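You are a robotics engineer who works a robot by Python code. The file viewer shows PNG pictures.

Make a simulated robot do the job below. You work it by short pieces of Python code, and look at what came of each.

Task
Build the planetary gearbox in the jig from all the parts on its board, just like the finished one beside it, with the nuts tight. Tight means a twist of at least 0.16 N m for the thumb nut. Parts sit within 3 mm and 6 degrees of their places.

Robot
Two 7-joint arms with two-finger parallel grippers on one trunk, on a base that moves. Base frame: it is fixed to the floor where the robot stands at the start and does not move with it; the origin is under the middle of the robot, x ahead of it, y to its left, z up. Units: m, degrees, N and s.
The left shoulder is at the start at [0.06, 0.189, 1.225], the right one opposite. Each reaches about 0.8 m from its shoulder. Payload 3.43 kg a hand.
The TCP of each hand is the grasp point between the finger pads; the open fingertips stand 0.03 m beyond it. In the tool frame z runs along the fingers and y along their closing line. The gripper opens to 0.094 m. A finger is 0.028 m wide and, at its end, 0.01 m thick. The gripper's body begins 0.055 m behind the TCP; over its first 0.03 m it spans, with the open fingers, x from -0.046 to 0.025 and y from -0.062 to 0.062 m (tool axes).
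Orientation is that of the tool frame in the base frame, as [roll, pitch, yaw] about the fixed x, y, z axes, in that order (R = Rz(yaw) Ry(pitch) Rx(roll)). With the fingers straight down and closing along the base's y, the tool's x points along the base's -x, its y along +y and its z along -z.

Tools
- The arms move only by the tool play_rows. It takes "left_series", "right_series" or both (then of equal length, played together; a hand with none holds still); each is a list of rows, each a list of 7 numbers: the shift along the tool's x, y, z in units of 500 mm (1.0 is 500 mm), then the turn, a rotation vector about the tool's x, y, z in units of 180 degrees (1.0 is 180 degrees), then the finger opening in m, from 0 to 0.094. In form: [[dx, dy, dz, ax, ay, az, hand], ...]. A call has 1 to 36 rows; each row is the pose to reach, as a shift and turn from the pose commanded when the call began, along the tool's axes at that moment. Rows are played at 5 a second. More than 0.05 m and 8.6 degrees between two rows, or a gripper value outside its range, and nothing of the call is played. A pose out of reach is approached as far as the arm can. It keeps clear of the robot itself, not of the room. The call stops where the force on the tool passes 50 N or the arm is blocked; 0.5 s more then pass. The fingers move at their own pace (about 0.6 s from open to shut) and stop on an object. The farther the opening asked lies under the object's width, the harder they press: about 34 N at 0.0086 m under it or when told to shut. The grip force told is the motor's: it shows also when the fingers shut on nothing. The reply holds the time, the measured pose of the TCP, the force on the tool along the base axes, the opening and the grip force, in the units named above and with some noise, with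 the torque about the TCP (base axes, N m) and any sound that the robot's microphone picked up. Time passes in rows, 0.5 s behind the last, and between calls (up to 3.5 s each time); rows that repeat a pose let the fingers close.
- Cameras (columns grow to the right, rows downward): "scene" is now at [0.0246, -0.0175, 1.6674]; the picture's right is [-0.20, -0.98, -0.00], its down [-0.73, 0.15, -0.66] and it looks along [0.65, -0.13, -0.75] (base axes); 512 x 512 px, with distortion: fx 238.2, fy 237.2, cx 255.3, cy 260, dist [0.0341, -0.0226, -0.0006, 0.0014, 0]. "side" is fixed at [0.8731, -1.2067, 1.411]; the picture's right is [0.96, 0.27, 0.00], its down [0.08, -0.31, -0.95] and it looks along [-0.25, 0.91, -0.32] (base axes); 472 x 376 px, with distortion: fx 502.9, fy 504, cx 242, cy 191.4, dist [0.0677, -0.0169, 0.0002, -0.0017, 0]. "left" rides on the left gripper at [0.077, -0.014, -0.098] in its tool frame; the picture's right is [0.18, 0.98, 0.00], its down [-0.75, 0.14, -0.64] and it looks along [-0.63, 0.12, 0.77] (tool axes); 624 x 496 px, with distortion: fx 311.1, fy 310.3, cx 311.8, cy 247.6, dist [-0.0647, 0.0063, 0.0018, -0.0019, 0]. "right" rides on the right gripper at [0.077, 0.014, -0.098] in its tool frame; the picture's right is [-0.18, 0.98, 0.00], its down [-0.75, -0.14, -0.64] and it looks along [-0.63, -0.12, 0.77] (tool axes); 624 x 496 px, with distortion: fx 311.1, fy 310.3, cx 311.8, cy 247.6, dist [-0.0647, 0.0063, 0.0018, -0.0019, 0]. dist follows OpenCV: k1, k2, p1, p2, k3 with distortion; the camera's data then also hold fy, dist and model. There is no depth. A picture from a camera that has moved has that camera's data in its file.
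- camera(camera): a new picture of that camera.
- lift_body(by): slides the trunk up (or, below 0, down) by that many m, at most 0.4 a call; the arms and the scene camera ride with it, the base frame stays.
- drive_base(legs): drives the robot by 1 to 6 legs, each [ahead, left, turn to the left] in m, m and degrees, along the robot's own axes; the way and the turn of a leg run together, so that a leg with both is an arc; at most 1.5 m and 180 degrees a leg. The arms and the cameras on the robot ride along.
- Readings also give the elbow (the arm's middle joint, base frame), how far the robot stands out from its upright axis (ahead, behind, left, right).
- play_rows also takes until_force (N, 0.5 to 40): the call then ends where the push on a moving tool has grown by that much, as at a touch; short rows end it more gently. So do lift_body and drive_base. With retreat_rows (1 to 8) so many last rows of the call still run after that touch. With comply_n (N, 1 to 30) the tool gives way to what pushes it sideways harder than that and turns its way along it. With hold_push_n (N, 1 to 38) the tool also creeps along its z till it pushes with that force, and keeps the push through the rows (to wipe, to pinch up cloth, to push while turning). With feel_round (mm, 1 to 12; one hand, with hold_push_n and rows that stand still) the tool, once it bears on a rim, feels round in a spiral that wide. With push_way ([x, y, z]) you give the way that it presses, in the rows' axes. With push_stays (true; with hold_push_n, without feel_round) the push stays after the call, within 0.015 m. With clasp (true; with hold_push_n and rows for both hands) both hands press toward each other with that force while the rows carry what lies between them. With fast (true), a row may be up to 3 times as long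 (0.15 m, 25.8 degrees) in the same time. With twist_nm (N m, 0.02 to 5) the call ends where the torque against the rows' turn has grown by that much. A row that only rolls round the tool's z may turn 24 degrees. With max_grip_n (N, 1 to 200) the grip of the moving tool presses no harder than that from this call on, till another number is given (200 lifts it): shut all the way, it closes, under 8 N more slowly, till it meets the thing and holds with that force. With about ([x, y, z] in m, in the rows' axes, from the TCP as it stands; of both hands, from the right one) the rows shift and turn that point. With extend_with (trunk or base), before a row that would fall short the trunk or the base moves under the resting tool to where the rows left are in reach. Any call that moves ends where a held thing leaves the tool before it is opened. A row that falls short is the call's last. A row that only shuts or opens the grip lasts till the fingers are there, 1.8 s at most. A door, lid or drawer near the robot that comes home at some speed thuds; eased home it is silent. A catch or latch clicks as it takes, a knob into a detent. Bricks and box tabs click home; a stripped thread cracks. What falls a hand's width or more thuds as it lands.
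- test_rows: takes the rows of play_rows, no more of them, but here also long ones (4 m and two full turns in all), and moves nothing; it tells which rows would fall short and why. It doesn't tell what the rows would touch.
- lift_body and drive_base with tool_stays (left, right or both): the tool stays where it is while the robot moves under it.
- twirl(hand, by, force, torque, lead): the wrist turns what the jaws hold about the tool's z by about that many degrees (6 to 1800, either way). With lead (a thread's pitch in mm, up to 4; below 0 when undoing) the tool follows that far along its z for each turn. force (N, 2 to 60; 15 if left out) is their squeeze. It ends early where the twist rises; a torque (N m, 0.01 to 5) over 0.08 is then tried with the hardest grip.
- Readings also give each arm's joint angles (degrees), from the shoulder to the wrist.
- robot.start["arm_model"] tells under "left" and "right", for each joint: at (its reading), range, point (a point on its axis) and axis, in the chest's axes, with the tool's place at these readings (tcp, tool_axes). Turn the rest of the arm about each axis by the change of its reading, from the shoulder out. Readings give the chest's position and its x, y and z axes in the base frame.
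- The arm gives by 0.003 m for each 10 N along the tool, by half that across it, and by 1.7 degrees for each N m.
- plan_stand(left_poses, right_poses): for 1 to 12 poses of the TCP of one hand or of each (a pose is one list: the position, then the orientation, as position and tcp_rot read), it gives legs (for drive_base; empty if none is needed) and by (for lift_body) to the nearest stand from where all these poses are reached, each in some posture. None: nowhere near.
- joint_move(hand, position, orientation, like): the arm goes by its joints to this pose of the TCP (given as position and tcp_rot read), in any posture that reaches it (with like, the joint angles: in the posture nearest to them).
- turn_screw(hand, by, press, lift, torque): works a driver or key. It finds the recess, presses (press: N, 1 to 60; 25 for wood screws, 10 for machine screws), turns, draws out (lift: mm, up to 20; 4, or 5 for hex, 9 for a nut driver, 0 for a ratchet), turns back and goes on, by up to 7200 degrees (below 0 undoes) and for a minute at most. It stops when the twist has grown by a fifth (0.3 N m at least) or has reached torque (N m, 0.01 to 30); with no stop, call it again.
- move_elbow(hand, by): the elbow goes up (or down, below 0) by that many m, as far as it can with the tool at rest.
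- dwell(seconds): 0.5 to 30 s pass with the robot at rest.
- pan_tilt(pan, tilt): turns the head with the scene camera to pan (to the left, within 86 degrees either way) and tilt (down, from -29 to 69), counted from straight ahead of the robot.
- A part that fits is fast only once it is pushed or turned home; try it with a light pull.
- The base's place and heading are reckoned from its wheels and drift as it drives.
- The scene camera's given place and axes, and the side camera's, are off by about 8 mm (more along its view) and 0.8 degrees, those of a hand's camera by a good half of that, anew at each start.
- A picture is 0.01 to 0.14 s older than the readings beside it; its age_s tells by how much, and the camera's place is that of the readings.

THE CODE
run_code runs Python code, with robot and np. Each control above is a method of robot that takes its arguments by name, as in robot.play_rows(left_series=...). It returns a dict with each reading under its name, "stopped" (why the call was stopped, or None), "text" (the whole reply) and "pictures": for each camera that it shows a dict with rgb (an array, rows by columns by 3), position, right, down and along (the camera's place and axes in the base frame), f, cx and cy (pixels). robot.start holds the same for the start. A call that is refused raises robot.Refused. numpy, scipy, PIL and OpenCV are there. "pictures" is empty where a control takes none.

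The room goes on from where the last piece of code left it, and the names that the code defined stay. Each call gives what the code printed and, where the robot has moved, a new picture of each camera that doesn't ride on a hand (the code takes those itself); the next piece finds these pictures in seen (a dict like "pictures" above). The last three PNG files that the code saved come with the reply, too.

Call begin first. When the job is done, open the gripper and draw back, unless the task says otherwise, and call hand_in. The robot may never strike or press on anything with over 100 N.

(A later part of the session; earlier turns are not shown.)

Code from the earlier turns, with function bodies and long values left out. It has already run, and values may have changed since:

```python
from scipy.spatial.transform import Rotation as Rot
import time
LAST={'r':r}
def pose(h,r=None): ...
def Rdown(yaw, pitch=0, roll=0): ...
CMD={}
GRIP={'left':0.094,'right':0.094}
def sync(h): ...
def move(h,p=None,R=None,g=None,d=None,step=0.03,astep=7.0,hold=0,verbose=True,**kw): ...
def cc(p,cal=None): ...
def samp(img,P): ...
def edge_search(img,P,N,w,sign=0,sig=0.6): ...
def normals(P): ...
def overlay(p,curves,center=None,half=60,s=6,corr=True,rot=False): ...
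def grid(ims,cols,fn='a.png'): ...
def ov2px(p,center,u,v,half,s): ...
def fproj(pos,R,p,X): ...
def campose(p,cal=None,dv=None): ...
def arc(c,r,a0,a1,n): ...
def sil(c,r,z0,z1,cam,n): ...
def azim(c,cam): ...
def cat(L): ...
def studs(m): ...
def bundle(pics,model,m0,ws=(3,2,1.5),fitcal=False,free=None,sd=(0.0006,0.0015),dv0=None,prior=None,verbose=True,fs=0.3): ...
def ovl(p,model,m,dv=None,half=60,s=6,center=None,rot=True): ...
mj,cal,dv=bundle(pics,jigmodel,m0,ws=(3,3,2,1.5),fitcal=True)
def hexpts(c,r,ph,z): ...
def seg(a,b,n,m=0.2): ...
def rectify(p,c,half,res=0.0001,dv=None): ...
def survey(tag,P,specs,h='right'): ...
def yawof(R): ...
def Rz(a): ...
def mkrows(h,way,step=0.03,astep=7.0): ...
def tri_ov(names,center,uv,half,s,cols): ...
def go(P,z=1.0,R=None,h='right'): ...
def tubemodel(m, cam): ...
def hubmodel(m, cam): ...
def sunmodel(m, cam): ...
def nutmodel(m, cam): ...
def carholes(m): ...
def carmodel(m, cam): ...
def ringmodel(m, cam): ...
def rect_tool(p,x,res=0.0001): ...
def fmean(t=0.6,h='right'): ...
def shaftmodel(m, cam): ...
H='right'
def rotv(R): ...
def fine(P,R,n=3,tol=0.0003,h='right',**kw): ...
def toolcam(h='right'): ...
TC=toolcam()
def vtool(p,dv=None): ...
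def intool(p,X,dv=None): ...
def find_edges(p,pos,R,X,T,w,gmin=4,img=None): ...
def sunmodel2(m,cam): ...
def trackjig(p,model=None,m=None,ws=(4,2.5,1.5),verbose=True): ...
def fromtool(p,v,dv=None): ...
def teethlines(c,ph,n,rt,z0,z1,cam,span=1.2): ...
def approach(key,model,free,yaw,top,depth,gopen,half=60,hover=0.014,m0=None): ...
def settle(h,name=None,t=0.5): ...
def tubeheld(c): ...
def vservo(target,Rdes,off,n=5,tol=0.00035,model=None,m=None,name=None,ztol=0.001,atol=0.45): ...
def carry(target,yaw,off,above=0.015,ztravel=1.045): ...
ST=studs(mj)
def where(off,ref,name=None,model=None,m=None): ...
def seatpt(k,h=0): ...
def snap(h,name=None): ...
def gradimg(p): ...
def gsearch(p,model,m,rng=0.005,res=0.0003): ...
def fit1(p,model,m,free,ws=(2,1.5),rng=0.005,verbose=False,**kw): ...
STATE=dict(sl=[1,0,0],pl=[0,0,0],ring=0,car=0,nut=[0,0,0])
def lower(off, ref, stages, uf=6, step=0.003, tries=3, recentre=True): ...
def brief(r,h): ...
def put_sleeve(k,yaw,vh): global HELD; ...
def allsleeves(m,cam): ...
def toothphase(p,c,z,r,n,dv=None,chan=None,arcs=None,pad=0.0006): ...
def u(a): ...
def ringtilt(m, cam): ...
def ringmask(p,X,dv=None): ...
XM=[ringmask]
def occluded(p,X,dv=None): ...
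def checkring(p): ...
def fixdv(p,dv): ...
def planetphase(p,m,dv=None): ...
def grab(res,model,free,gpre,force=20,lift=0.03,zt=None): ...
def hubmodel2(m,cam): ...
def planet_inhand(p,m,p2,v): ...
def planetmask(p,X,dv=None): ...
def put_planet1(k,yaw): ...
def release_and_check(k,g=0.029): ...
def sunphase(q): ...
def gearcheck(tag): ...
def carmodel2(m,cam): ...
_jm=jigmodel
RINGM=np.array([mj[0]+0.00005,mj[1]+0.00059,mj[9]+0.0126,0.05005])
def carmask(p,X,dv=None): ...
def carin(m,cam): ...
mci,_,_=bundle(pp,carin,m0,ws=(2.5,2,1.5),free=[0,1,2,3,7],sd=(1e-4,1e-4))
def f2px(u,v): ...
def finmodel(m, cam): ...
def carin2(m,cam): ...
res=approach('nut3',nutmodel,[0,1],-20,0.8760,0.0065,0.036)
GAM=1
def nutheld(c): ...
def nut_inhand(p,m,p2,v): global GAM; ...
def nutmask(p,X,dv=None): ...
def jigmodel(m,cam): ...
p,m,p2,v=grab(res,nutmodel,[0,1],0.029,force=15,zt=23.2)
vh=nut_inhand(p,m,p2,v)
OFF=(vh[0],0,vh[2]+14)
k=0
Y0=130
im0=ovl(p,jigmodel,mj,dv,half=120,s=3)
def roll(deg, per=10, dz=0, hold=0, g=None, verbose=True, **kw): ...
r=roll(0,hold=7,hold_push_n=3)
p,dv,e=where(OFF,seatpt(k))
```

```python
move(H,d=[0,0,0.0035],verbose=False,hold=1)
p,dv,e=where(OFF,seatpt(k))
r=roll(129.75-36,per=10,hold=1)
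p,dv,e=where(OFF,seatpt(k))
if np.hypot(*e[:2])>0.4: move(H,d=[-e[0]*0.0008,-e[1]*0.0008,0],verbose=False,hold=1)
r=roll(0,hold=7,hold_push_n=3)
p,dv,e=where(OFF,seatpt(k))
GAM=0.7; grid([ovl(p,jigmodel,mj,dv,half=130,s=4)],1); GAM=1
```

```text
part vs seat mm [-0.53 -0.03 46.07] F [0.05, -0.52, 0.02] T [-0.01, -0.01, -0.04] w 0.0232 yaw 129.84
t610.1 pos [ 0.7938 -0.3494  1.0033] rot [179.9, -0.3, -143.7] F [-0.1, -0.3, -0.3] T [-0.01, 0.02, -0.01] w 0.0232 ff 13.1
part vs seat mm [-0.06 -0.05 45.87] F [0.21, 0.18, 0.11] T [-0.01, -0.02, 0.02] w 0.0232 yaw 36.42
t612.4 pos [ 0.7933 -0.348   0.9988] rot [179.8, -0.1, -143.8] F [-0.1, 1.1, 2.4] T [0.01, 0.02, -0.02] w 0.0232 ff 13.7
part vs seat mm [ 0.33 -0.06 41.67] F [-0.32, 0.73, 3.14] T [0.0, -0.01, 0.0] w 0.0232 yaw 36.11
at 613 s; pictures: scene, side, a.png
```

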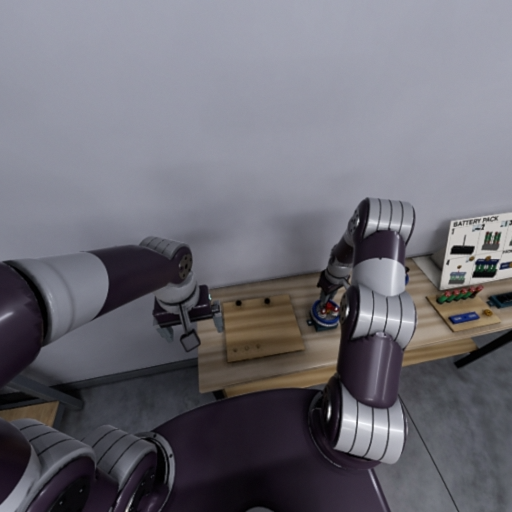

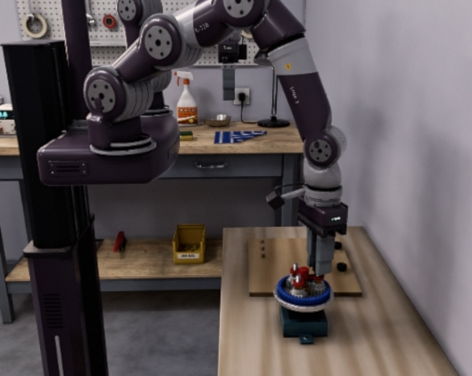

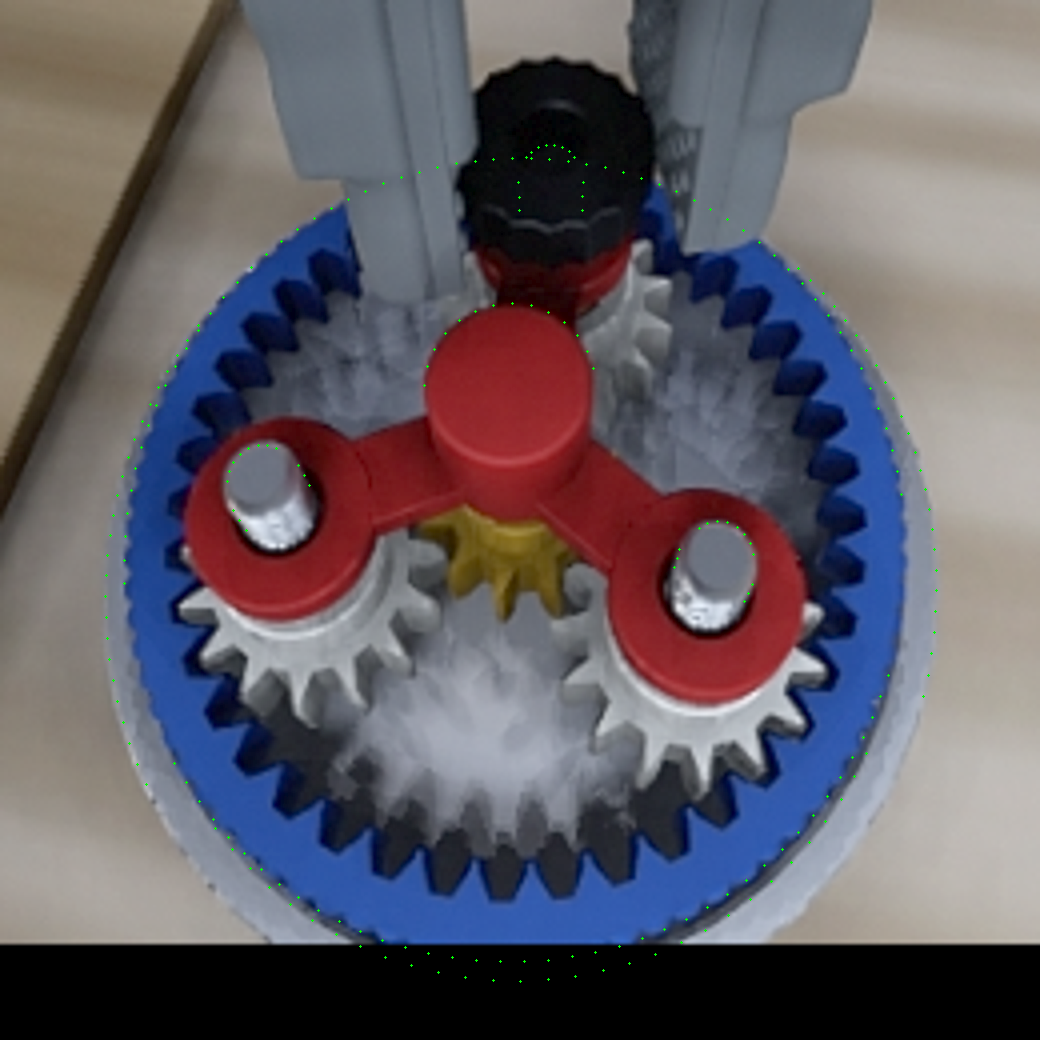

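```python
RAD={0:16.2,1:136.2,2:-103.8}
def nutz(p,dv,k,z0):
    q=fixdv(p,dv); 
    def mod(m,cam): return nutmodel([ST[k][0],ST[k][1],m[0],0.0117,0.0047,m[0]-0.0091],cam)
    pos,R=campose(q); gx,gy=gradimg(q); best=[]
    zs=z0+np.arange(-0.002,0.0021,0.0002)
    for z in zs:
        X,T=mod([z],pos); ok=~occluded(q,X); X,T=X[ok],T[ok]; P=fproj(pos,R,q,X); D=fproj(pos,R,q,X+1e-4*T)-P; N=np.c_[D[:,1],-D[:,0]]; N/=np.linalg.norm(N,axis=1)[:,None]
        best.append(np.minimum(np.sqrt(sum((samp(gx[...,c],P)*N[:,0]+samp(gy[...,c],P)*N[:,1])**2 for c in range(3))),25).mean())
    m,_,_=bundle([q],mod,[zs[np.argmax(best)]],ws=(1.8,1.5),sd=(1e-6,1e-6),verbose=False)
    return m[0],q,mod
NZ={}
def reset_stroke(k,half=23,depth=6.5,gopen=0.030):
    # open, wind back, centre on the stud; returns nut top height
    move(H,g=gopen,hold=1,verbose=False); XM.clear(); STATE['nut'][k]=1
    y=yawof(pose(H)[1]); roll(y-(RAD[k]+half),per=16,hold=1,verbose=False)
    for i in range(3):
        p=settle(H); t,R,dv=trackjig(p,verbose=False)
        z,q,mod=nutz(p,dv,k,NZ[k]); 
        tip=t+R@np.array([0,0,0.027]); e=np.array([ST[k][0],ST[k][1],z-(depth-3)/1000])-tip
        er=rotv(Rdown(yawof(R))@R.T)
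        if (np.hypot(*e[:2])<0.0006 and abs(e[2])<0.001 and np.degrees(np.linalg.norm(er))<0.7) or i==2: break
        Q=Rot.from_rotvec(er*0.6).as_matrix()
        move(H,CMD[H][0]+e*0.85+(R-Q@R)@np.array([0,0,0.027]),Q@CMD[H][1],verbose=False,hold=1)
    NZ[k]=z
    return (z-mj[9])*1000,e*1000,q,mod
def stroke(k,force=8,push=None,deg=46,per=8,tw=0.1):
    z,e,q,mod=reset_stroke(k,deg/2)
    move(H,g=0.0,hold=2,max_grip_n=force,verbose=False)
    y0=yawof(pose(H)[1]); kw=dict(hold_push_n=push) if push else {}
    r=roll(deg,per=per,dz=0 if push else 0.00125*deg/360,hold=0,twist_nm=tw,verbose=False,**kw)
    r2=robot.dwell(seconds=0.5); LAST['r']=r2
    print(f"top {z:.2f} e {np.round(e,1)} turned {y0-yawof(pose(H)[1]):.0f} F {r2['right_mean force']} Tz {r['right_wrist_torque'][2]} {r2['right_wrist_torque'][2]} w {r2['right_gripper_width']} ff {r2['right_finger_force']}", 'STOP' if r['stopped'] else '')
    return r,z,q,mod
r=roll(43,per=6,hold=1,hold_push_n=3,twist_nm=0.1)
p,dv,e=where(OFF,seatpt(k)); NZ[0]=mj[9]+0.0555
for i in range(4):
    r,z,q,mod=stroke(0,force=10,push=3)
    if r['stopped']: break
GAM=0.6; grid([ovl(q,mod,[NZ[0]],None,half=60,s=6)],1); GAM=1
```

```text
t615.0 pos [ 0.7934 -0.3481  0.9986] rot [179.9, -0.1, 173.0] F [-0.7, 1.8, 3.1] T [0.01, 0.01, 0.05] w 0.0232 ff 12.8
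part vs seat mm [ 0.35 -0.26 41.62] F [-0.88, 1.18, 2.4] T [0.01, 0.0, 0.03] w 0.0232 yaw -6.91
top 55.58 e [0.  0.3 0.1] turned 46 F [-0.02, 1.15, 3.59] Tz 0.01 -0.01 w 0.0231 ff 7.9 
top 55.41 e [ 0.4  0.3 -0.5] turned 46 F [1.73, -0.66, 2.83] Tz -0.01 0.02 w 0.0227 ff 9.8 
top 55.26 e [-0.1 -0.4 -0.1] turned 46 F [2.33, -0.73, 2.81] Tz 0.02 0.02 w 0.0231 ff 6.5 
top 54.99 e [-0.1 -0.4 -1. ] turned 46 F [2.47, -1.3, 2.99] Tz 0.01 0.0 w 0.0235 ff 8.1
at 647 s; pictures: scene, side, a.png
```

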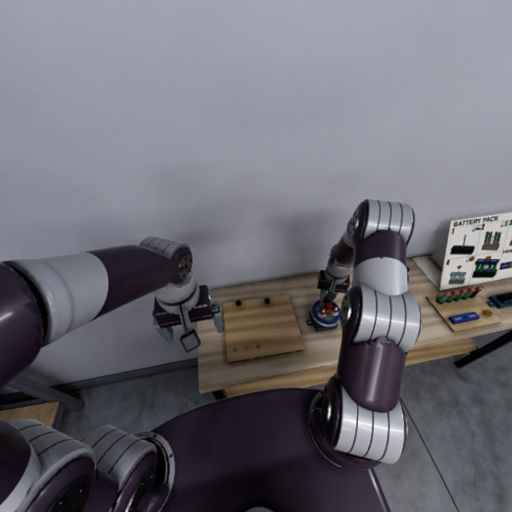

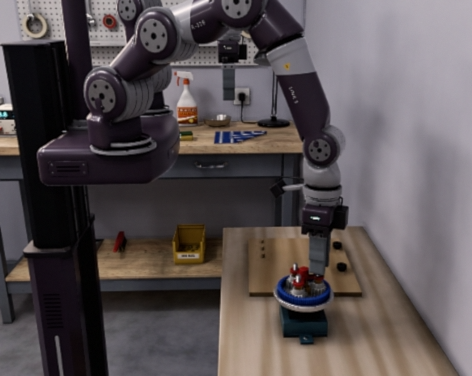

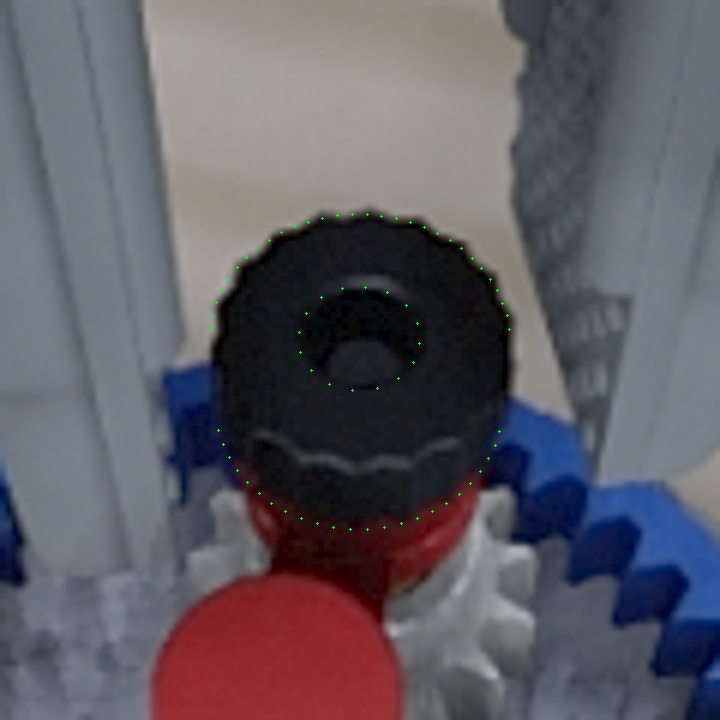

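```python
t0=time.time()
for i in range(16):
    r,z,q,mod=stroke(0,force=10,push=None)
    if r['stopped'] or z<52.3: break
GAM=0.6; grid([ovl(q,mod,[NZ[0]],None,half=60,s=6)],1); GAM=1; print(time.time()-t0)
```

```text
top 55.04 e [ 0.4 -0.3  0.7] turned 46 F [3.46, -0.86, 0.5] Tz -0.01 0.02 w 0.0234 ff 6.3 
top 54.79 e [ 0.2  0.2 -0. ] turned 46 F [-0.74, -1.34, 0.39] Tz 0.02 -0.05 w 0.0222 ff 9.1 
top 54.57 e [-0.5 -0.2  0.4] turned 46 F [-0.54, 2.05, 0.62] Tz -0.02 -0.03 w 0.0232 ff 9.7 
top 54.28 e [-0.3 -0.3  0.3] turned 46 F [1.76, -1.1, 0.08] Tz 0.0 -0.01 w 0.0234 ff 7.9 
top 54.58 e [ 0.3 -0.2  0.8] turned 46 F [-0.12, -1.76, 3.46] Tz 0.02 -0.02 w 0.0232 ff 6.0 
top 54.28 e [ 0.  -0.4  0.6] turned 46 F [-0.49, -0.66, -0.15] Tz -0.06 -0.03 w 0.0225 ff 9.5 
top 53.96 e [0.  0.2 0.5] turned 46 F [2.53, -0.97, -0.12] Tz 0.01 -0.02 w 0.0229 ff 8.4 
top 53.94 e [-0.1 -0.6  0. ] turned 46 F [0.77, -0.77, -2.56] Tz -0.03 0.0 w 0.0235 ff 7.2 
top 53.74 e [ 0.1 -0.2  0.1] turned 46 F [-0.58, -0.33, -0.15] Tz 0.02 -0.03 w 0.0235 ff 6.7 
top 53.43 e [-0.1 -0.1 -0. ] turned 46 F [2.63, -0.8, 0.15] Tz 0.01 0.01 w 0.0225 ff 9.6 
top 53.38 e [-0.4 -0.4 -0.5] turned 46 F [-2.56, 0.97, 0.43] Tz 0.02 -0.03 w 0.0225 ff 8.5 
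top 53.12 e [ 0.1 -0.3 -0.6] turned 46 F [2.3, -1.02, -0.12] Tz 0.03 0.0 w 0.023 ff 6.9 
top 53.20 e [ 0.1  0.3 -0.6] turned 46 F [-0.43, -1.44, 0.52] Tz 0.02 -0.02 w 0.0233 ff 7.8 
top 52.92 e [-0.5  0.  -0.3] turned 46 F [3.05, -0.8, -0.13] Tz 0.06 -0.04 w 0.0234 ff 6.4 
top 53.10 e [ 0.1 -0.3 -0. ] turned 46 F [2.36, -0.82, 0.56] Tz -0.01 0.0 w 0.0225 ff 9.4 
top 53.05 e [ 0.4  0.  -0.2] turned 46 F [-0.22, 1.65, 0.15] Tz 0.03 -0.01 w 0.023 ff 8.7 
314.7233362197876
at 751 s; pictures: scene, side, a.png
```

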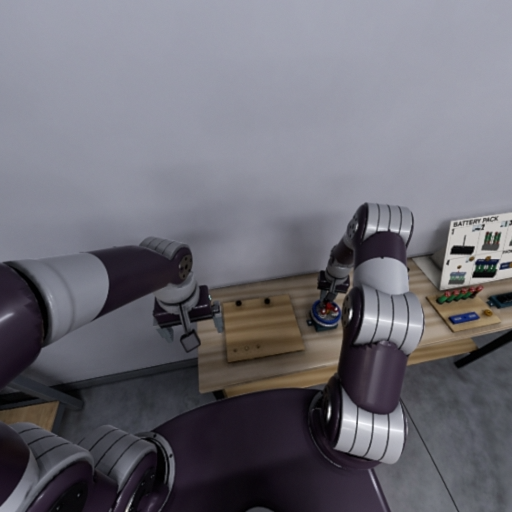

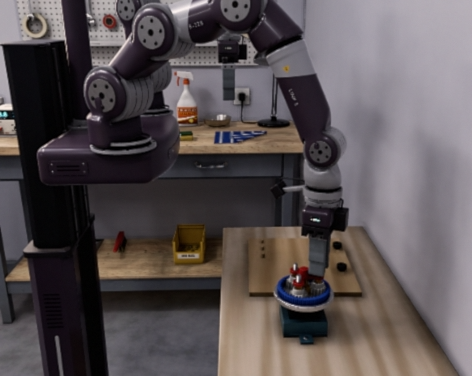

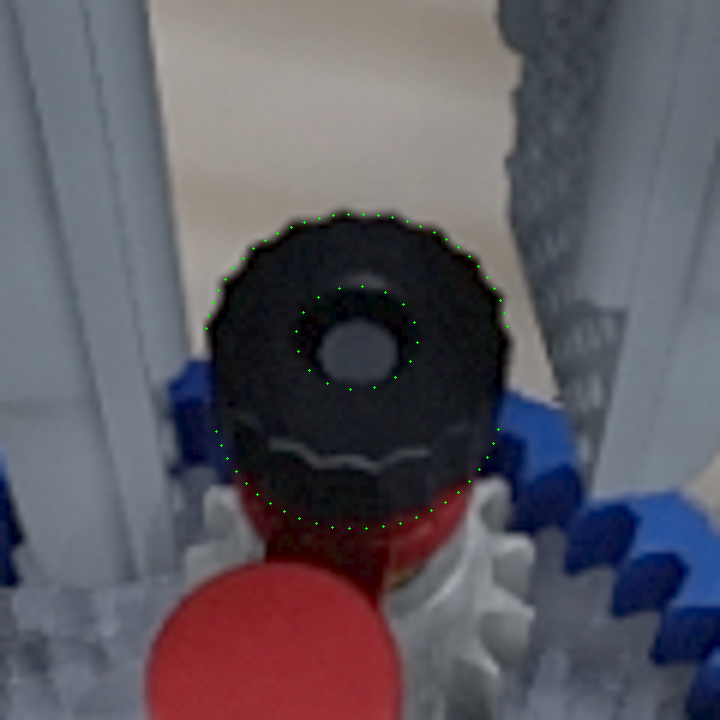

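```python
for i in range(14):
    r,z,q,mod=stroke(0,force=10,push=None,per=5 if z>52.2 else 3,tw=0.1)
    if r['stopped']: break
GAM=0.6; grid([ovl(q,mod,[NZ[0]],None,half=60,s=6)],1); GAM=1
```

```text
top 52.73 e [ 0.1 -0.1  0.2] turned 46 F [-0.55, 1.43, -0.06] Tz -0.04 -0.03 w 0.0235 ff 7.9 
top 52.74 e [ 0.  -0.6  0.4] turned 46 F [-0.32, -1.04, -2.44] Tz 0.04 0.01 w 0.0234 ff 6.2 
top 52.41 e [ 0.3 -0.1  0. ] turned 46 F [-0.39, -1.29, 0.21] Tz 0.01 -0.01 w 0.0226 ff 9.8 
top 52.20 e [ 0.   0.3 -0.4] turned 46 F [2.49, -1.18, 0.79] Tz 0.02 0.02 w 0.0225 ff 7.9 
top 52.10 e [ 0.2 -0.   0. ] turned 46 F [-0.21, -0.22, 0.38] Tz -0.01 -0.02 w 0.023 ff 7.0 
top 52.01 e [ 0.1  0.2 -0.1] turned 46 F [-1.17, 1.43, 0.39] Tz 0.04 -0.03 w 0.0235 ff 7.3 
top 51.81 e [-0.2  0.1 -0.5] turned 46 F [-0.23, -1.45, 0.51] Tz -0.02 0.02 w 0.0233 ff 7.2 
top 51.61 e [ 0.1 -0.4  0.4] turned 46 F [1.68, 1.88, 0.13] Tz 0.04 -0.02 w 0.0228 ff 8.9 
top 51.63 e [-0.  -0.1  0.3] turned 46 F [0.45, 0.45, 3.26] Tz 0.01 -0.02 w 0.0224 ff 9.4 
top 51.26 e [-0.8  0.2 -0.5] turned 46 F [0.32, -1.42, 0.61] Tz -0.03 0.0 w 0.0227 ff 8.9 
top 51.34 e [-0.1  0.1 -0.1] turned 46 F [-0.17, 1.12, 0.21] Tz 0.09 0.02 w 0.0226 ff 6.3 
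t848.8 pos [ 0.7928 -0.3492  0.9944] rot [-179.9, -0.1, -165.4] F [1.0, 1.9, -0.1] T [0.04, 0.04, -0.01] w 0.0225 ff 6.7 STOPPED: stopped in row 10 (right hand): the torque grew by the amount asked; the commanded pose is now the measured on
top 51.05 e [ 0.5  0.3 -0.6] turned 24 F [-0.39, 1.63, 0.08] Tz -0.01 -0.04 w 0.0225 ff 6.9 STOP
at 849 s; pictures: scene, side, a.png
```

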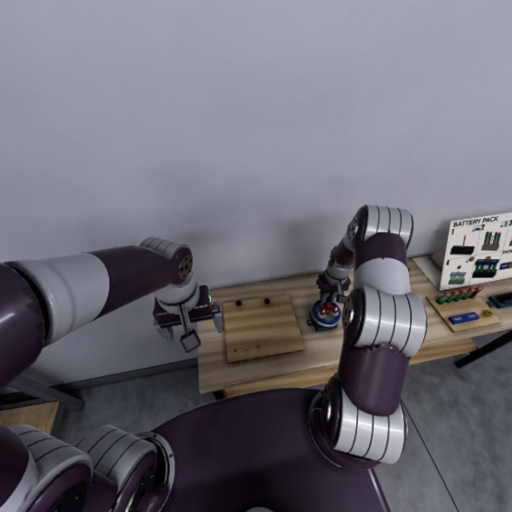

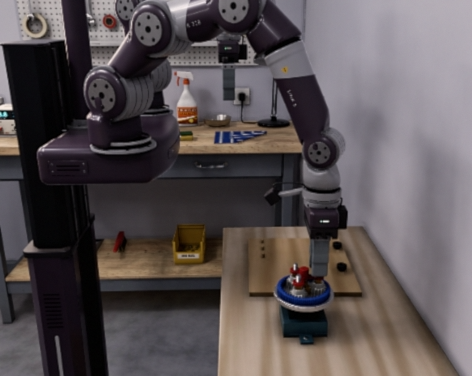

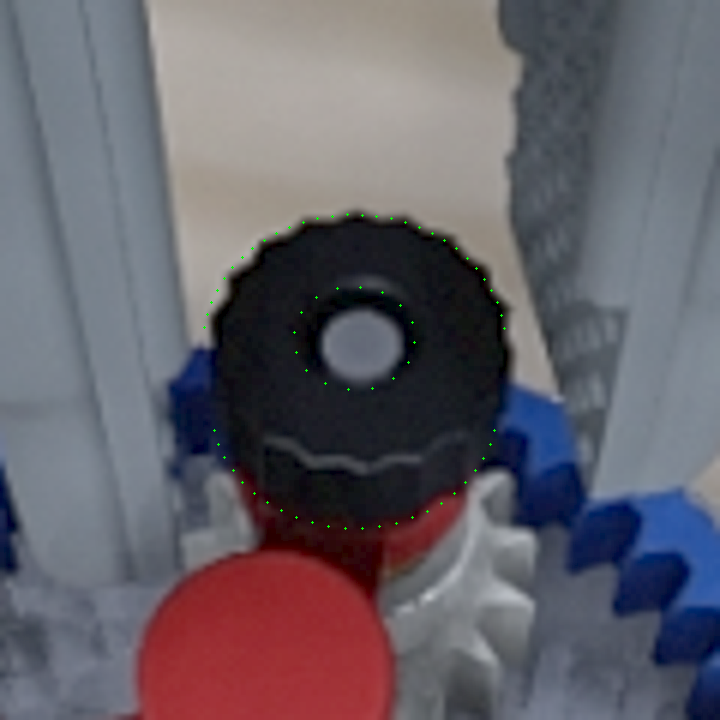

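```python
def tq(n=6):
    T=[]
    for i in range(n):
        r=robot.dwell(seconds=0.5); LAST['r']=r; T.append(r['right_wrist_torque'][2])
    return float(np.mean(T))
def tighten(k,goal=0.22,stepdeg=2,force=28,maxsteps=22,depth=7.5):
    z,e,q,mod=reset_stroke(k,22,depth=depth); b=tq(8); print('top',round(z,2),'e',np.round(e,1),'zero',round(b,3))
    move(H,g=0.0,hold=3,max_grip_n=force,verbose=False)
    T=tq(4); y0=yawof(pose(H)[1]); print('gripped',round(T,3),LAST['r']['right_finger_force'],LAST['r']['right_mean force']); log=[]
    for i in range(maxsteps):
        r=roll(stepdeg,per=1,hold=1,verbose=False)
        if 'crack' in r['text'] or 'sound' in r['text']: print(r['text']); break
        T=tq(4)
        if T>goal-0.04: T=(T*4+tq(8)*8)/12
        log.append((round(y0-yawof(pose(H)[1]),1),round(T,3)))
        if T>=goal: break
    print(log); return T
T=tighten(0,maxsteps=8)
```

```text
top 50.93 e [-0.  -0.2  0.2] zero -0.001
gripped -0.022 26.3 [-0.66, 1.01, 0.37]
[(np.float64(2.0), 0.03), (np.float64(4.0), 0.048), (np.float64(5.9), 0.02), (np.float64(8.0), 0.03), (np.float64(9.9), 0.072), (np.float64(11.8), 0.02), (np.float64(13.7), 0.06), (np.float64(15.8), 0.03)]
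at 884 s; pictures: scene, side
```

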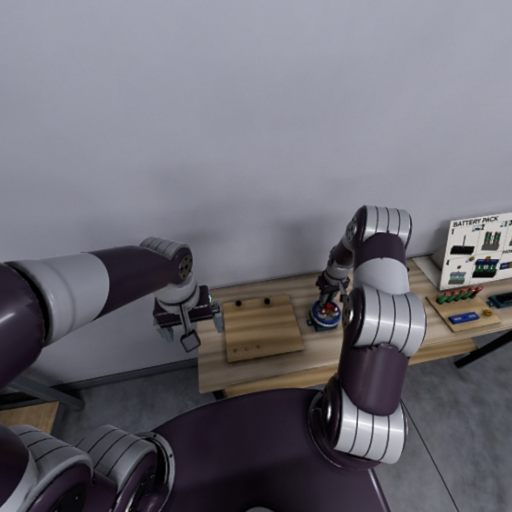

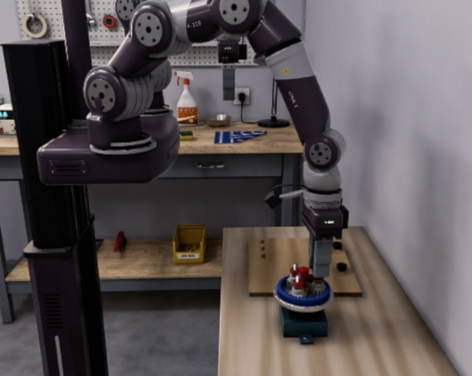

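```python
def turn_to_twist(k,tw,per=1.5,force=28,maxstrokes=4):
    tot=0
    for s in range(maxstrokes):
        y=yawof(pose(H)[1]); room=y-(RAD[k]-23)
        if room<8 or GRIP[H]>0.01:
            z,e,q,mod=reset_stroke(k,23,depth=7.5); move(H,g=0.0,hold=3,max_grip_n=force,verbose=False); print(' regrip; top',round(z,2))
            y=yawof(pose(H)[1]); room=y-(RAD[k]-23)
        b=tq(2)
        r=roll(room,per=max(per,room/35.9),twist_nm=tw,verbose=False); d=y-yawof(pose(H)[1]); tot+=d
        print(f" tw {tw} base {b:.3f} turned {d:.1f} of {room:.1f} Tz {r['right_wrist_torque'][2]} ff {r['right_finger_force']}",[l for l in r['text'].split('\n') if 'sound' in l or 'crack' in l or 'heard' in l])
        if r['stopped']: return True,tot
    return False,tot
print(turn_to_twist(0,0.12,maxstrokes=2))
```

```text
t888.2 pos [ 0.7937 -0.3487  0.9935] rot [-179.7, -0.2, -169.3] F [-1.8, -2.0, 1.0] T [0.02, -0.02, -0.06] w 0.0227 ff 27.0 STOPPED: stopped in row 9 (right hand): the torque grew by the amount asked; the commanded pose is now the measured one
 tw 0.12 base 0.020 turned 11.9 of 29.4 Tz -0.06 ff 27.0 []
(True, np.float64(11.89965093769419))
at 888 s; pictures: scene, side
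```

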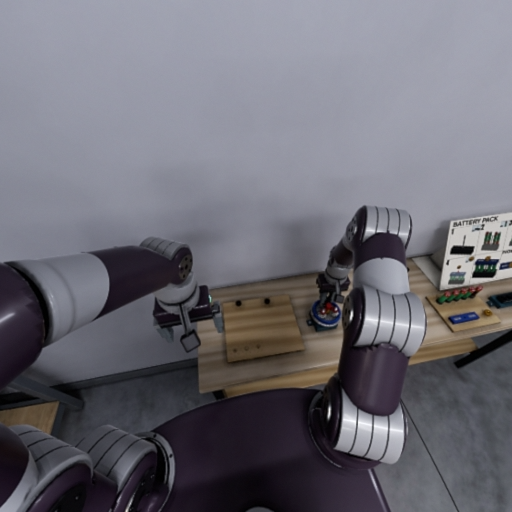

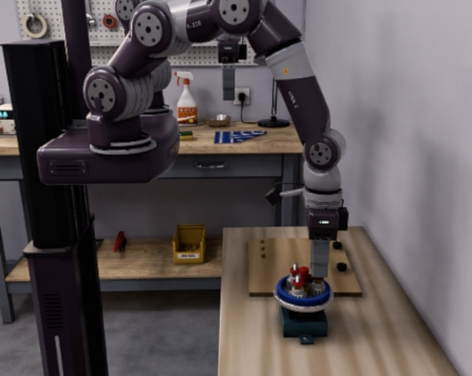

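```python
print(turn_to_twist(0,0.17,maxstrokes=2))
print(turn_to_twist(0,0.21,maxstrokes=2))
print(LAST['r']['text'])
```

```text
tw 0.17 base -0.025 turned 16.8 of 17.5 Tz 0.16 ff 26.4 []
 regrip; top 51.12
t903.8 pos [ 0.7926 -0.3489  0.9933] rot [-179.6, -0.3, -159.3] F [-0.1, -1.4, 0.8] T [0.01, -0.02, -0.06] w 0.0221 ff 24.4 STOPPED: stopped in row 15 (right hand): the torque grew by the amount asked; the commanded pose is now the measured on
 tw 0.17 base 0.050 turned 18.8 of 46.3 Tz -0.06 ff 24.4 []
(True, np.float64(35.597381981932244))
t910.0 pos [ 0.7926 -0.3489  0.9933] rot [-179.4, 0.0, -175.5] F [-0.6, -0.6, -0.5] T [0.03, -0.01, 0.0] w 0.0221 ff 25.4 STOPPED: stopped in row 13 (right hand): the torque grew by the amount asked; the commanded pose is now the measured on
 tw 0.21 base 0.055 turned 16.2 of 27.5 Tz 0.0 ff 25.4 []
(True, np.float64(16.20209441955822))
time: 910.0
left_position: [0.5138, 0.0159, 1.258]
left_tcp_rot: [179.9, -0.1, -163.1]
left_force: [0.1, -0.9, 0.1]
left_wrist_torque: [0.01, -0.01, -0.03]
left_gripper_width: 0.094
left_finger_force: 0.1
left_joint angles: [-29.0, -5.3, 1.3, 130.2, 0.0, 53.7, 29.0]
left_elbow: [0.2781, 0.0673, 1.5948]
right_position: [0.7926, -0.3489, 0.9933]
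right_tcp_rot: [-179.4, 0.0, -175.5]
right_force: [-0.6, -0.6, -0.5]
right_wrist_torque: [0.03, -0.01, 0.0]
right_gripper_width: 0.0221
right_finger_force: 25.4
right_joint angles: [24.3, 42.1, 23.7, 88.3, -1.5, 25.8, -10.6]
right_elbow: [0.6454, -0.3247, 1.4258]
right joints allow a turn about the tool's z of: [180.0, -160.0]
trunk travel left (down, up): [-0.849, 0.141]
robot x, y, heading: [0.2665, -0.1296, 17.3]
stands out: [0.491, 0.262, 0.277, 0.414]
chest position: [0.2708, -0.1315, 1.276]
chest axes: [[0.9562, 0.2928, -0.001], [-0.2928, 0.9562, 0.0009], [0.0013, -0.0006, 1.0]]
head pan, tilt: [-11.5, 48.5]
stopped in row 13 (right hand): the torque grew by the amount asked; the commanded pose is now the measured one
at 910 s; pictures: scene, side
```

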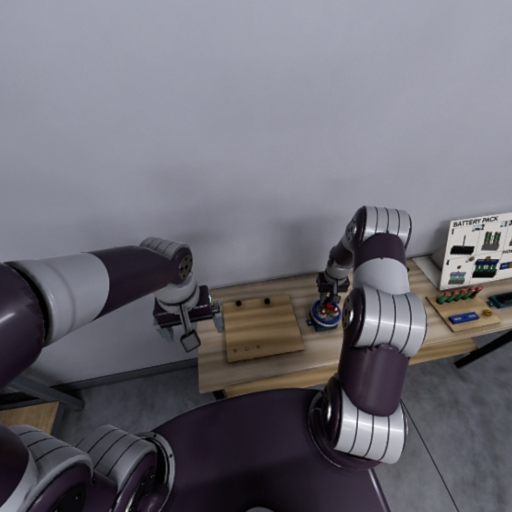

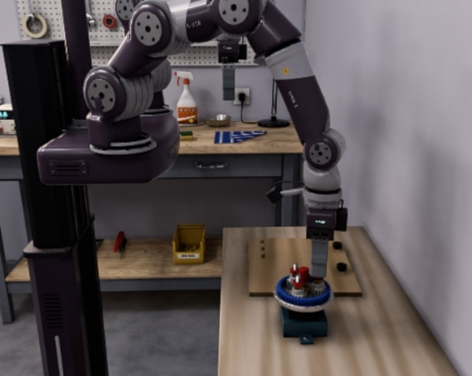

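```python
def probe(n=4,deg=1.6):
    out=[]; y=yawof(pose(H)[1])
    for i in range(n):
        r=roll(deg,per=deg/2,verbose=False); out.append((round(float(y-yawof(pose(H)[1])),1),r['right_wrist_torque'][2]))
    print(out)
probe(4)
```

```text
[(1.1, 0.07), (2.4, 0.28), (3.8, 0.24), (5.3, 0.26)]
at 913 s; pictures: scene, side
```

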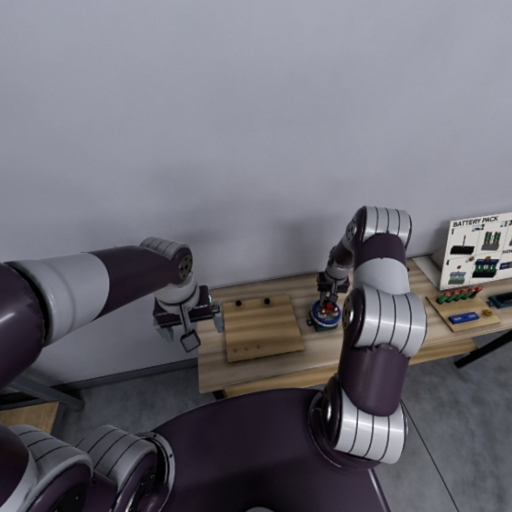

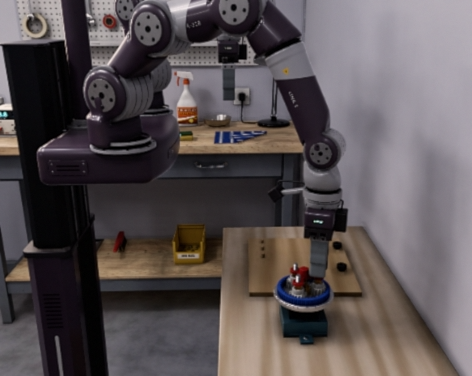

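```python
move(H,g=0.031,hold=3,verbose=False); move(H,d=[0,0,0.04],step=0.008,verbose=False); sync(H)
RAD[1]=-43.8
GAM=0.6; res=approach('nut2',nutmodel,[0,1],0,0.8760,0.0065,0.036); GAM=1
if res:
    p,m,p2,v=grab(res,nutmodel,[0,1],0.029,force=15,zt=23.2)
    vh=nut_inhand(p,m,p2,v)
```

```text
nut2 shift [-0.9  1.4] in tool [ 4.1  1.6 44.1] good 0.8
down: in tool [-0.78 -0.44 23.57] [ 0.8236 -0.1326  0.8991] [-0.52, -0.11, -0.08]
before [-0.78 -0.44 23.57]
t925.6 pos [ 0.8234 -0.1324  0.8992] rot [-179.9, 0.0, 179.6] F [0.7, 0.8, 0.5] T [0.05, 0.02, 0.01] w 0.0231 ff 13.6
w 0.0231 [0.11, -0.05, 0.11]
in hand [-0.8016 -0.0168 23.5683]
at 928 s; pictures: scene, side, a.png, b.png
```

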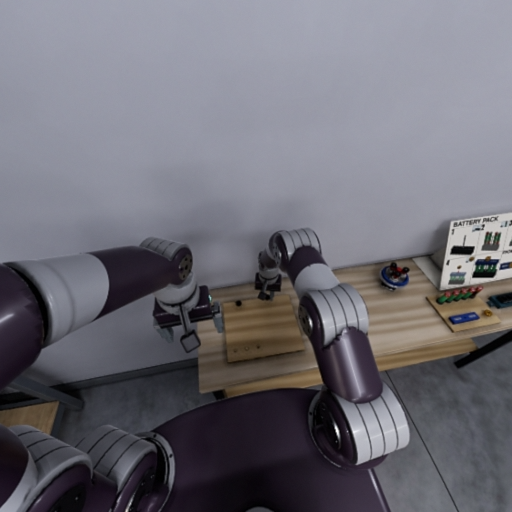

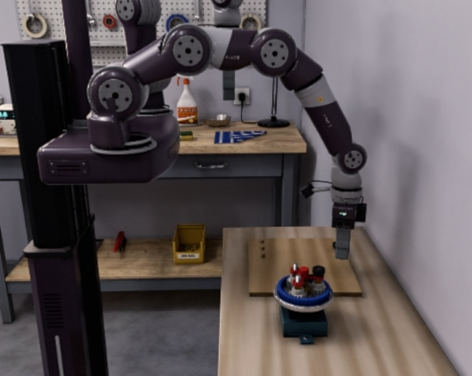

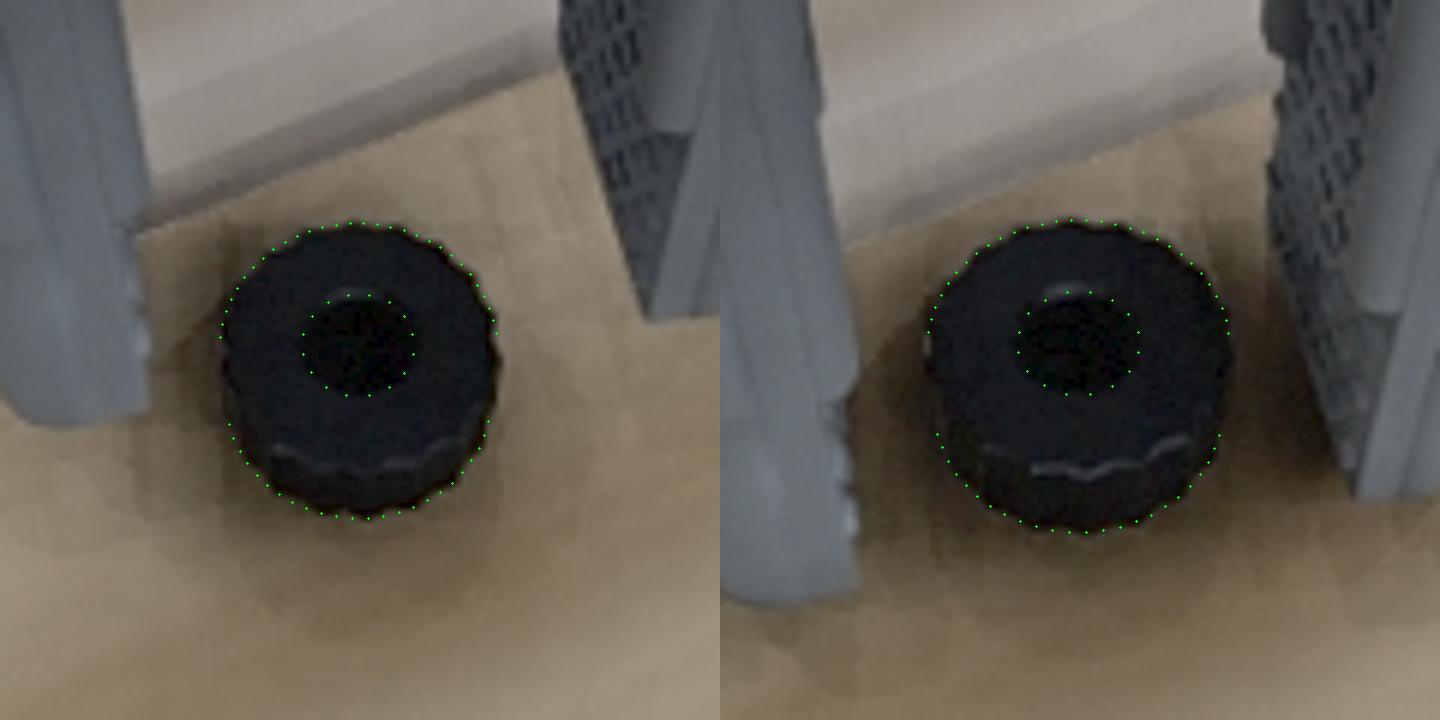

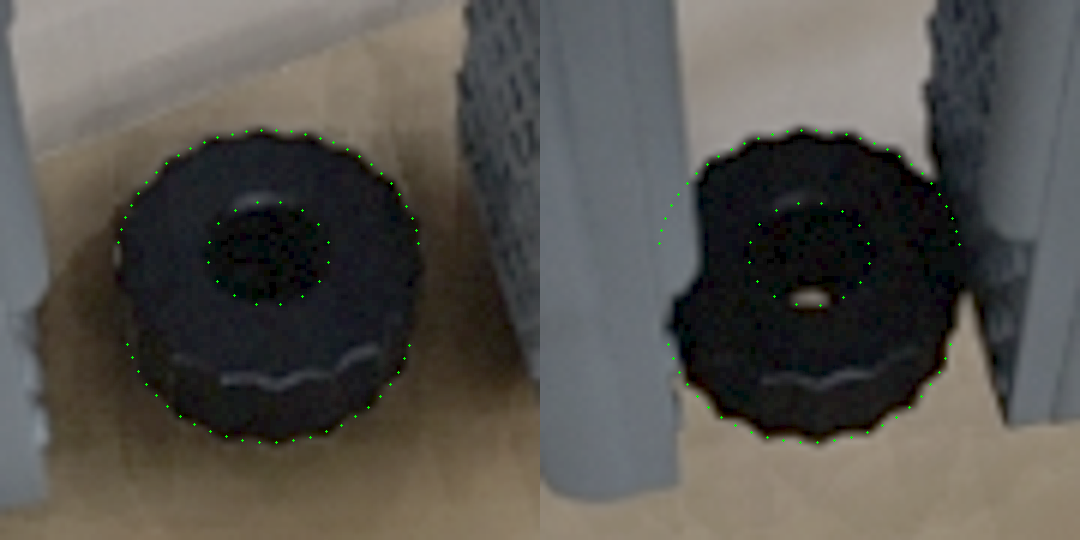

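```python
def set_nut(k):
    XM[:]=[nutmask]; OFF=(vh[0],0,vh[2]+14); Y0=RAD[k]+20
    carry(seatpt(k,0.052),Y0,OFF,above=0.008)
    p,t,R,dv=vservo(seatpt(k,0.052),Rdown(Y0),OFF,n=5,tol=0.00035)
    im0=ovl(p,jigmodel,mj,dv,half=120,s=3)
    for i in range(4):
        r=move(H,d=[0,0,-0.012 if i==0 else -(e[2]-40.3)/1000],step=0.001,until_force=3,verbose=False)
        p,dv,e=where(OFF,seatpt(k))
        if np.hypot(*e[:2])>0.4:
            move(H,d=[-e[0]*0.0008,-e[1]*0.0008,0],verbose=False,hold=2); p,dv,e=where(OFF,seatpt(k))
        if e[2]<43.5: break
    if e[2]<43.5:
        r=roll(0,hold=6,hold_push_n=3); p,dv,e=where(OFF,seatpt(k))
    grid([im0,ovl(p,jigmodel,mj,dv,half=120,s=3)],2)
    return OFF,e
k=2; OFF,e=set_nut(k)
```

```text
err mm [-0.8  -0.14 -7.32] deg [-0.11  0.12 -0.25] dv [ 0.1 -0.8  1.2]
err mm [ 0.26  1.17 -0.01] deg [-0.06  0.27 -0.18] dv [-0.7 -0.3  1.8]
err mm [-0.62 -0.01 -0.27] deg [-0.1   0.21 -0.25] dv [ 1.3 -0.5  0.6]
err mm [-0.12 -0.04 -0.58] deg [ 0.05 -0.43  0.26] dv [ 0.1 -0.3  1.2]
err mm [-0.26  0.9   0.07] deg [-0.15 -0.01  0.33] dv [ 0.3 -0.5  1.2]
err mm [ 0.62 -0.64 -0.32] deg [-0.11  0.05 -0.29] dv [0.3 0.  1. ]
t941.4 pos [ 0.7616 -0.3816  0.999 ] rot [-180.0, 0.0, 96.5] F [-0.6, -2.2, 0.5] T [-0.02, 0.03, 0.01] w 0.0231 ff 12.5 STOPPED: stopped in row 12 (right hand): the force on the tool changed by as much as was asked; the commanded pose now 
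part vs seat mm [-0.34 -0.31 42.03] F [-0.35, -1.48, 1.07] T [0.0, 0.1, -0.02] w 0.0231 yaw -83.58
part vs seat mm [-0.35 -0.32 42.06] F [-0.42, -1.01, 0.71] T [-0.04, 0.02, -0.03] w 0.0231 yaw -83.6
t944.7 pos [ 0.7615 -0.3815  0.999 ] rot [-180.0, 0.1, 96.4] F [0.1, -3.9, 2.9] T [-0.14, 0.06, 0.01] w 0.0231 ff 12.8
part vs seat mm [-0.34 -0.35 42.06] F [-0.07, -3.48, 2.77] T [-0.16, 0.05, -0.04] w 0.0231 yaw -83.49
at 945 s; pictures: scene, side, a.png
```

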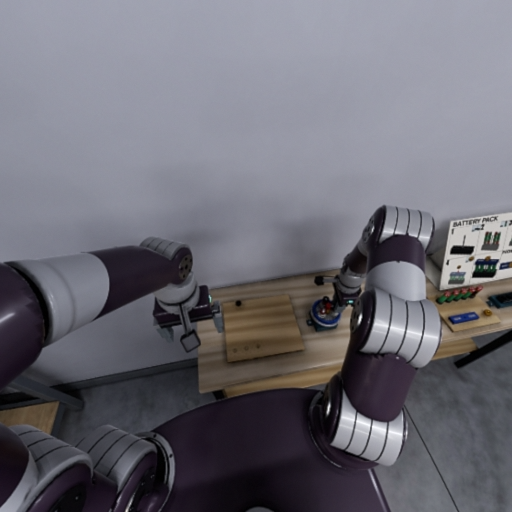

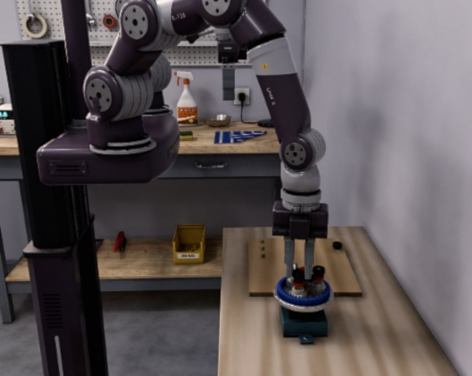

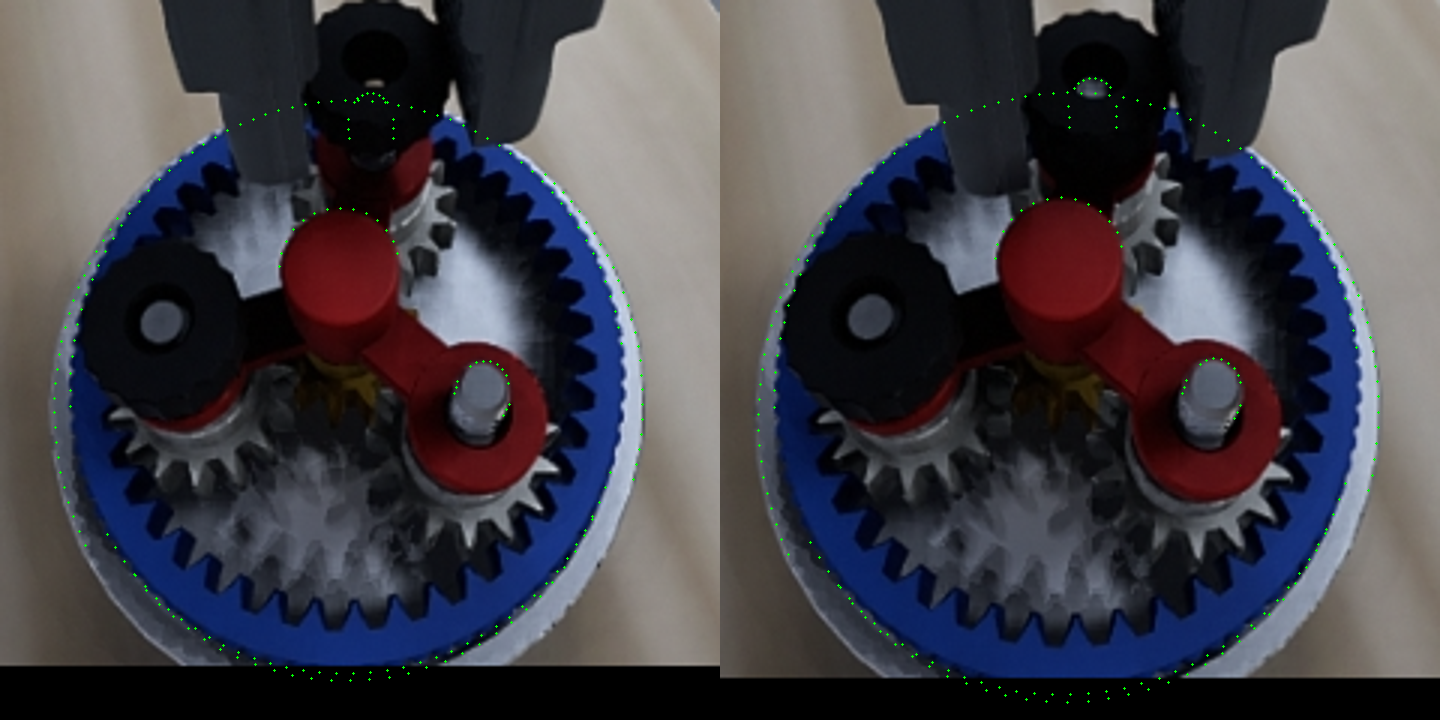

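```python
move(H,d=[0,-0.0006,0],verbose=False,hold=2)
r=roll(43,per=6,hold=1,hold_push_n=3,twist_nm=0.1)
p,dv,e=where(OFF,seatpt(k)); NZ[k]=mj[9]+0.0555
for i in range(14):
    r,z,q,mod=stroke(k,force=10,push=3 if i<4 else None)
    if r['stopped']: break
GAM=0.6; grid([ovl(q,mod,[NZ[k]],None,half=60,s=6)],1); GAM=1
```

```text
t947.9 pos [ 0.762  -0.3815  0.9987] rot [179.9, 0.2, 53.5] F [0.3, -1.7, 3.1] T [-0.02, 0.07, 0.01] w 0.0229 ff 12.7
part vs seat mm [-0.39 -0.23 41.54] F [-0.37, -1.51, 3.06] T [-0.02, 0.08, 0.01] w 0.0229 yaw -126.35
top 56.31 e [0.4 0.2 0.2] turned 46 F [-0.9, -1.71, 2.52] Tz 0.04 -0.01 w 0.0236 ff 7.9 
top 56.13 e [-0.5  0.2  0.2] turned 46 F [-2.49, -1.57, 2.79] Tz -0.01 0.0 w 0.0231 ff 8.5 
top 55.97 e [-0.  -0.1 -0.2] turned 46 F [-0.23, -1.73, 2.71] Tz 0.03 0.02 w 0.0226 ff 10.0 
top 55.82 e [0.  0.2 0.1] turned 46 F [-0.63, -1.11, 2.57] Tz -0.01 0.04 w 0.0236 ff 6.3 
top 55.47 e [-0.2 -0.3 -0.1] turned 46 F [-0.3, -1.04, -0.02] Tz 0.02 0.02 w 0.0234 ff 7.3 
top 55.25 e [-0.5  0.2  1. ] turned 46 F [2.6, 2.1, 0.51] Tz 0.0 0.01 w 0.0227 ff 8.4 
top 55.39 e [ 0.5 -0.1  0. ] turned 46 F [-0.41, 1.36, 0.2] Tz 0.01 -0.04 w 0.0225 ff 9.8 
top 55.15 e [-0.2 -0.8 -0.6] turned 46 F [1.98, -0.73, 0.34] Tz -0.02 -0.05 w 0.0231 ff 9.2 
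top 54.94 e [ 0.4 -0.2  0.3] turned 46 F [2.92, -0.52, 0.29] Tz 0.01 0.0 w 0.0232 ff 8.4 
top 55.01 e [0.2 0.  0.3] turned 46 F [2.37, -0.33, 0.58] Tz 0.0 0.02 w 0.0235 ff 6.1 
top 54.74 e [0.2 0.2 0.5] turned 46 F [2.46, 1.84, 2.89] Tz 0.01 0.03 w 0.0225 ff 9.7 
top 54.61 e [-0.3 -0.   0.3] turned 46 F [0.03, -2.15, -0.57] Tz -0.02 0.0 w 0.0232 ff 6.3 
top 53.98 e [0.7 0.2 0.2] turned 46 F [0.24, 1.48, 0.31] Tz 0.0 -0.03 w 0.0234 ff 7.1 
top 54.07 e [ 0.4 -0.3  0.2] turned 46 F [-0.57, -1.44, 0.22] Tz 0.0 -0.03 w 0.0229 ff 8.3
at 1050 s; pictures: scene, side, a.png
```

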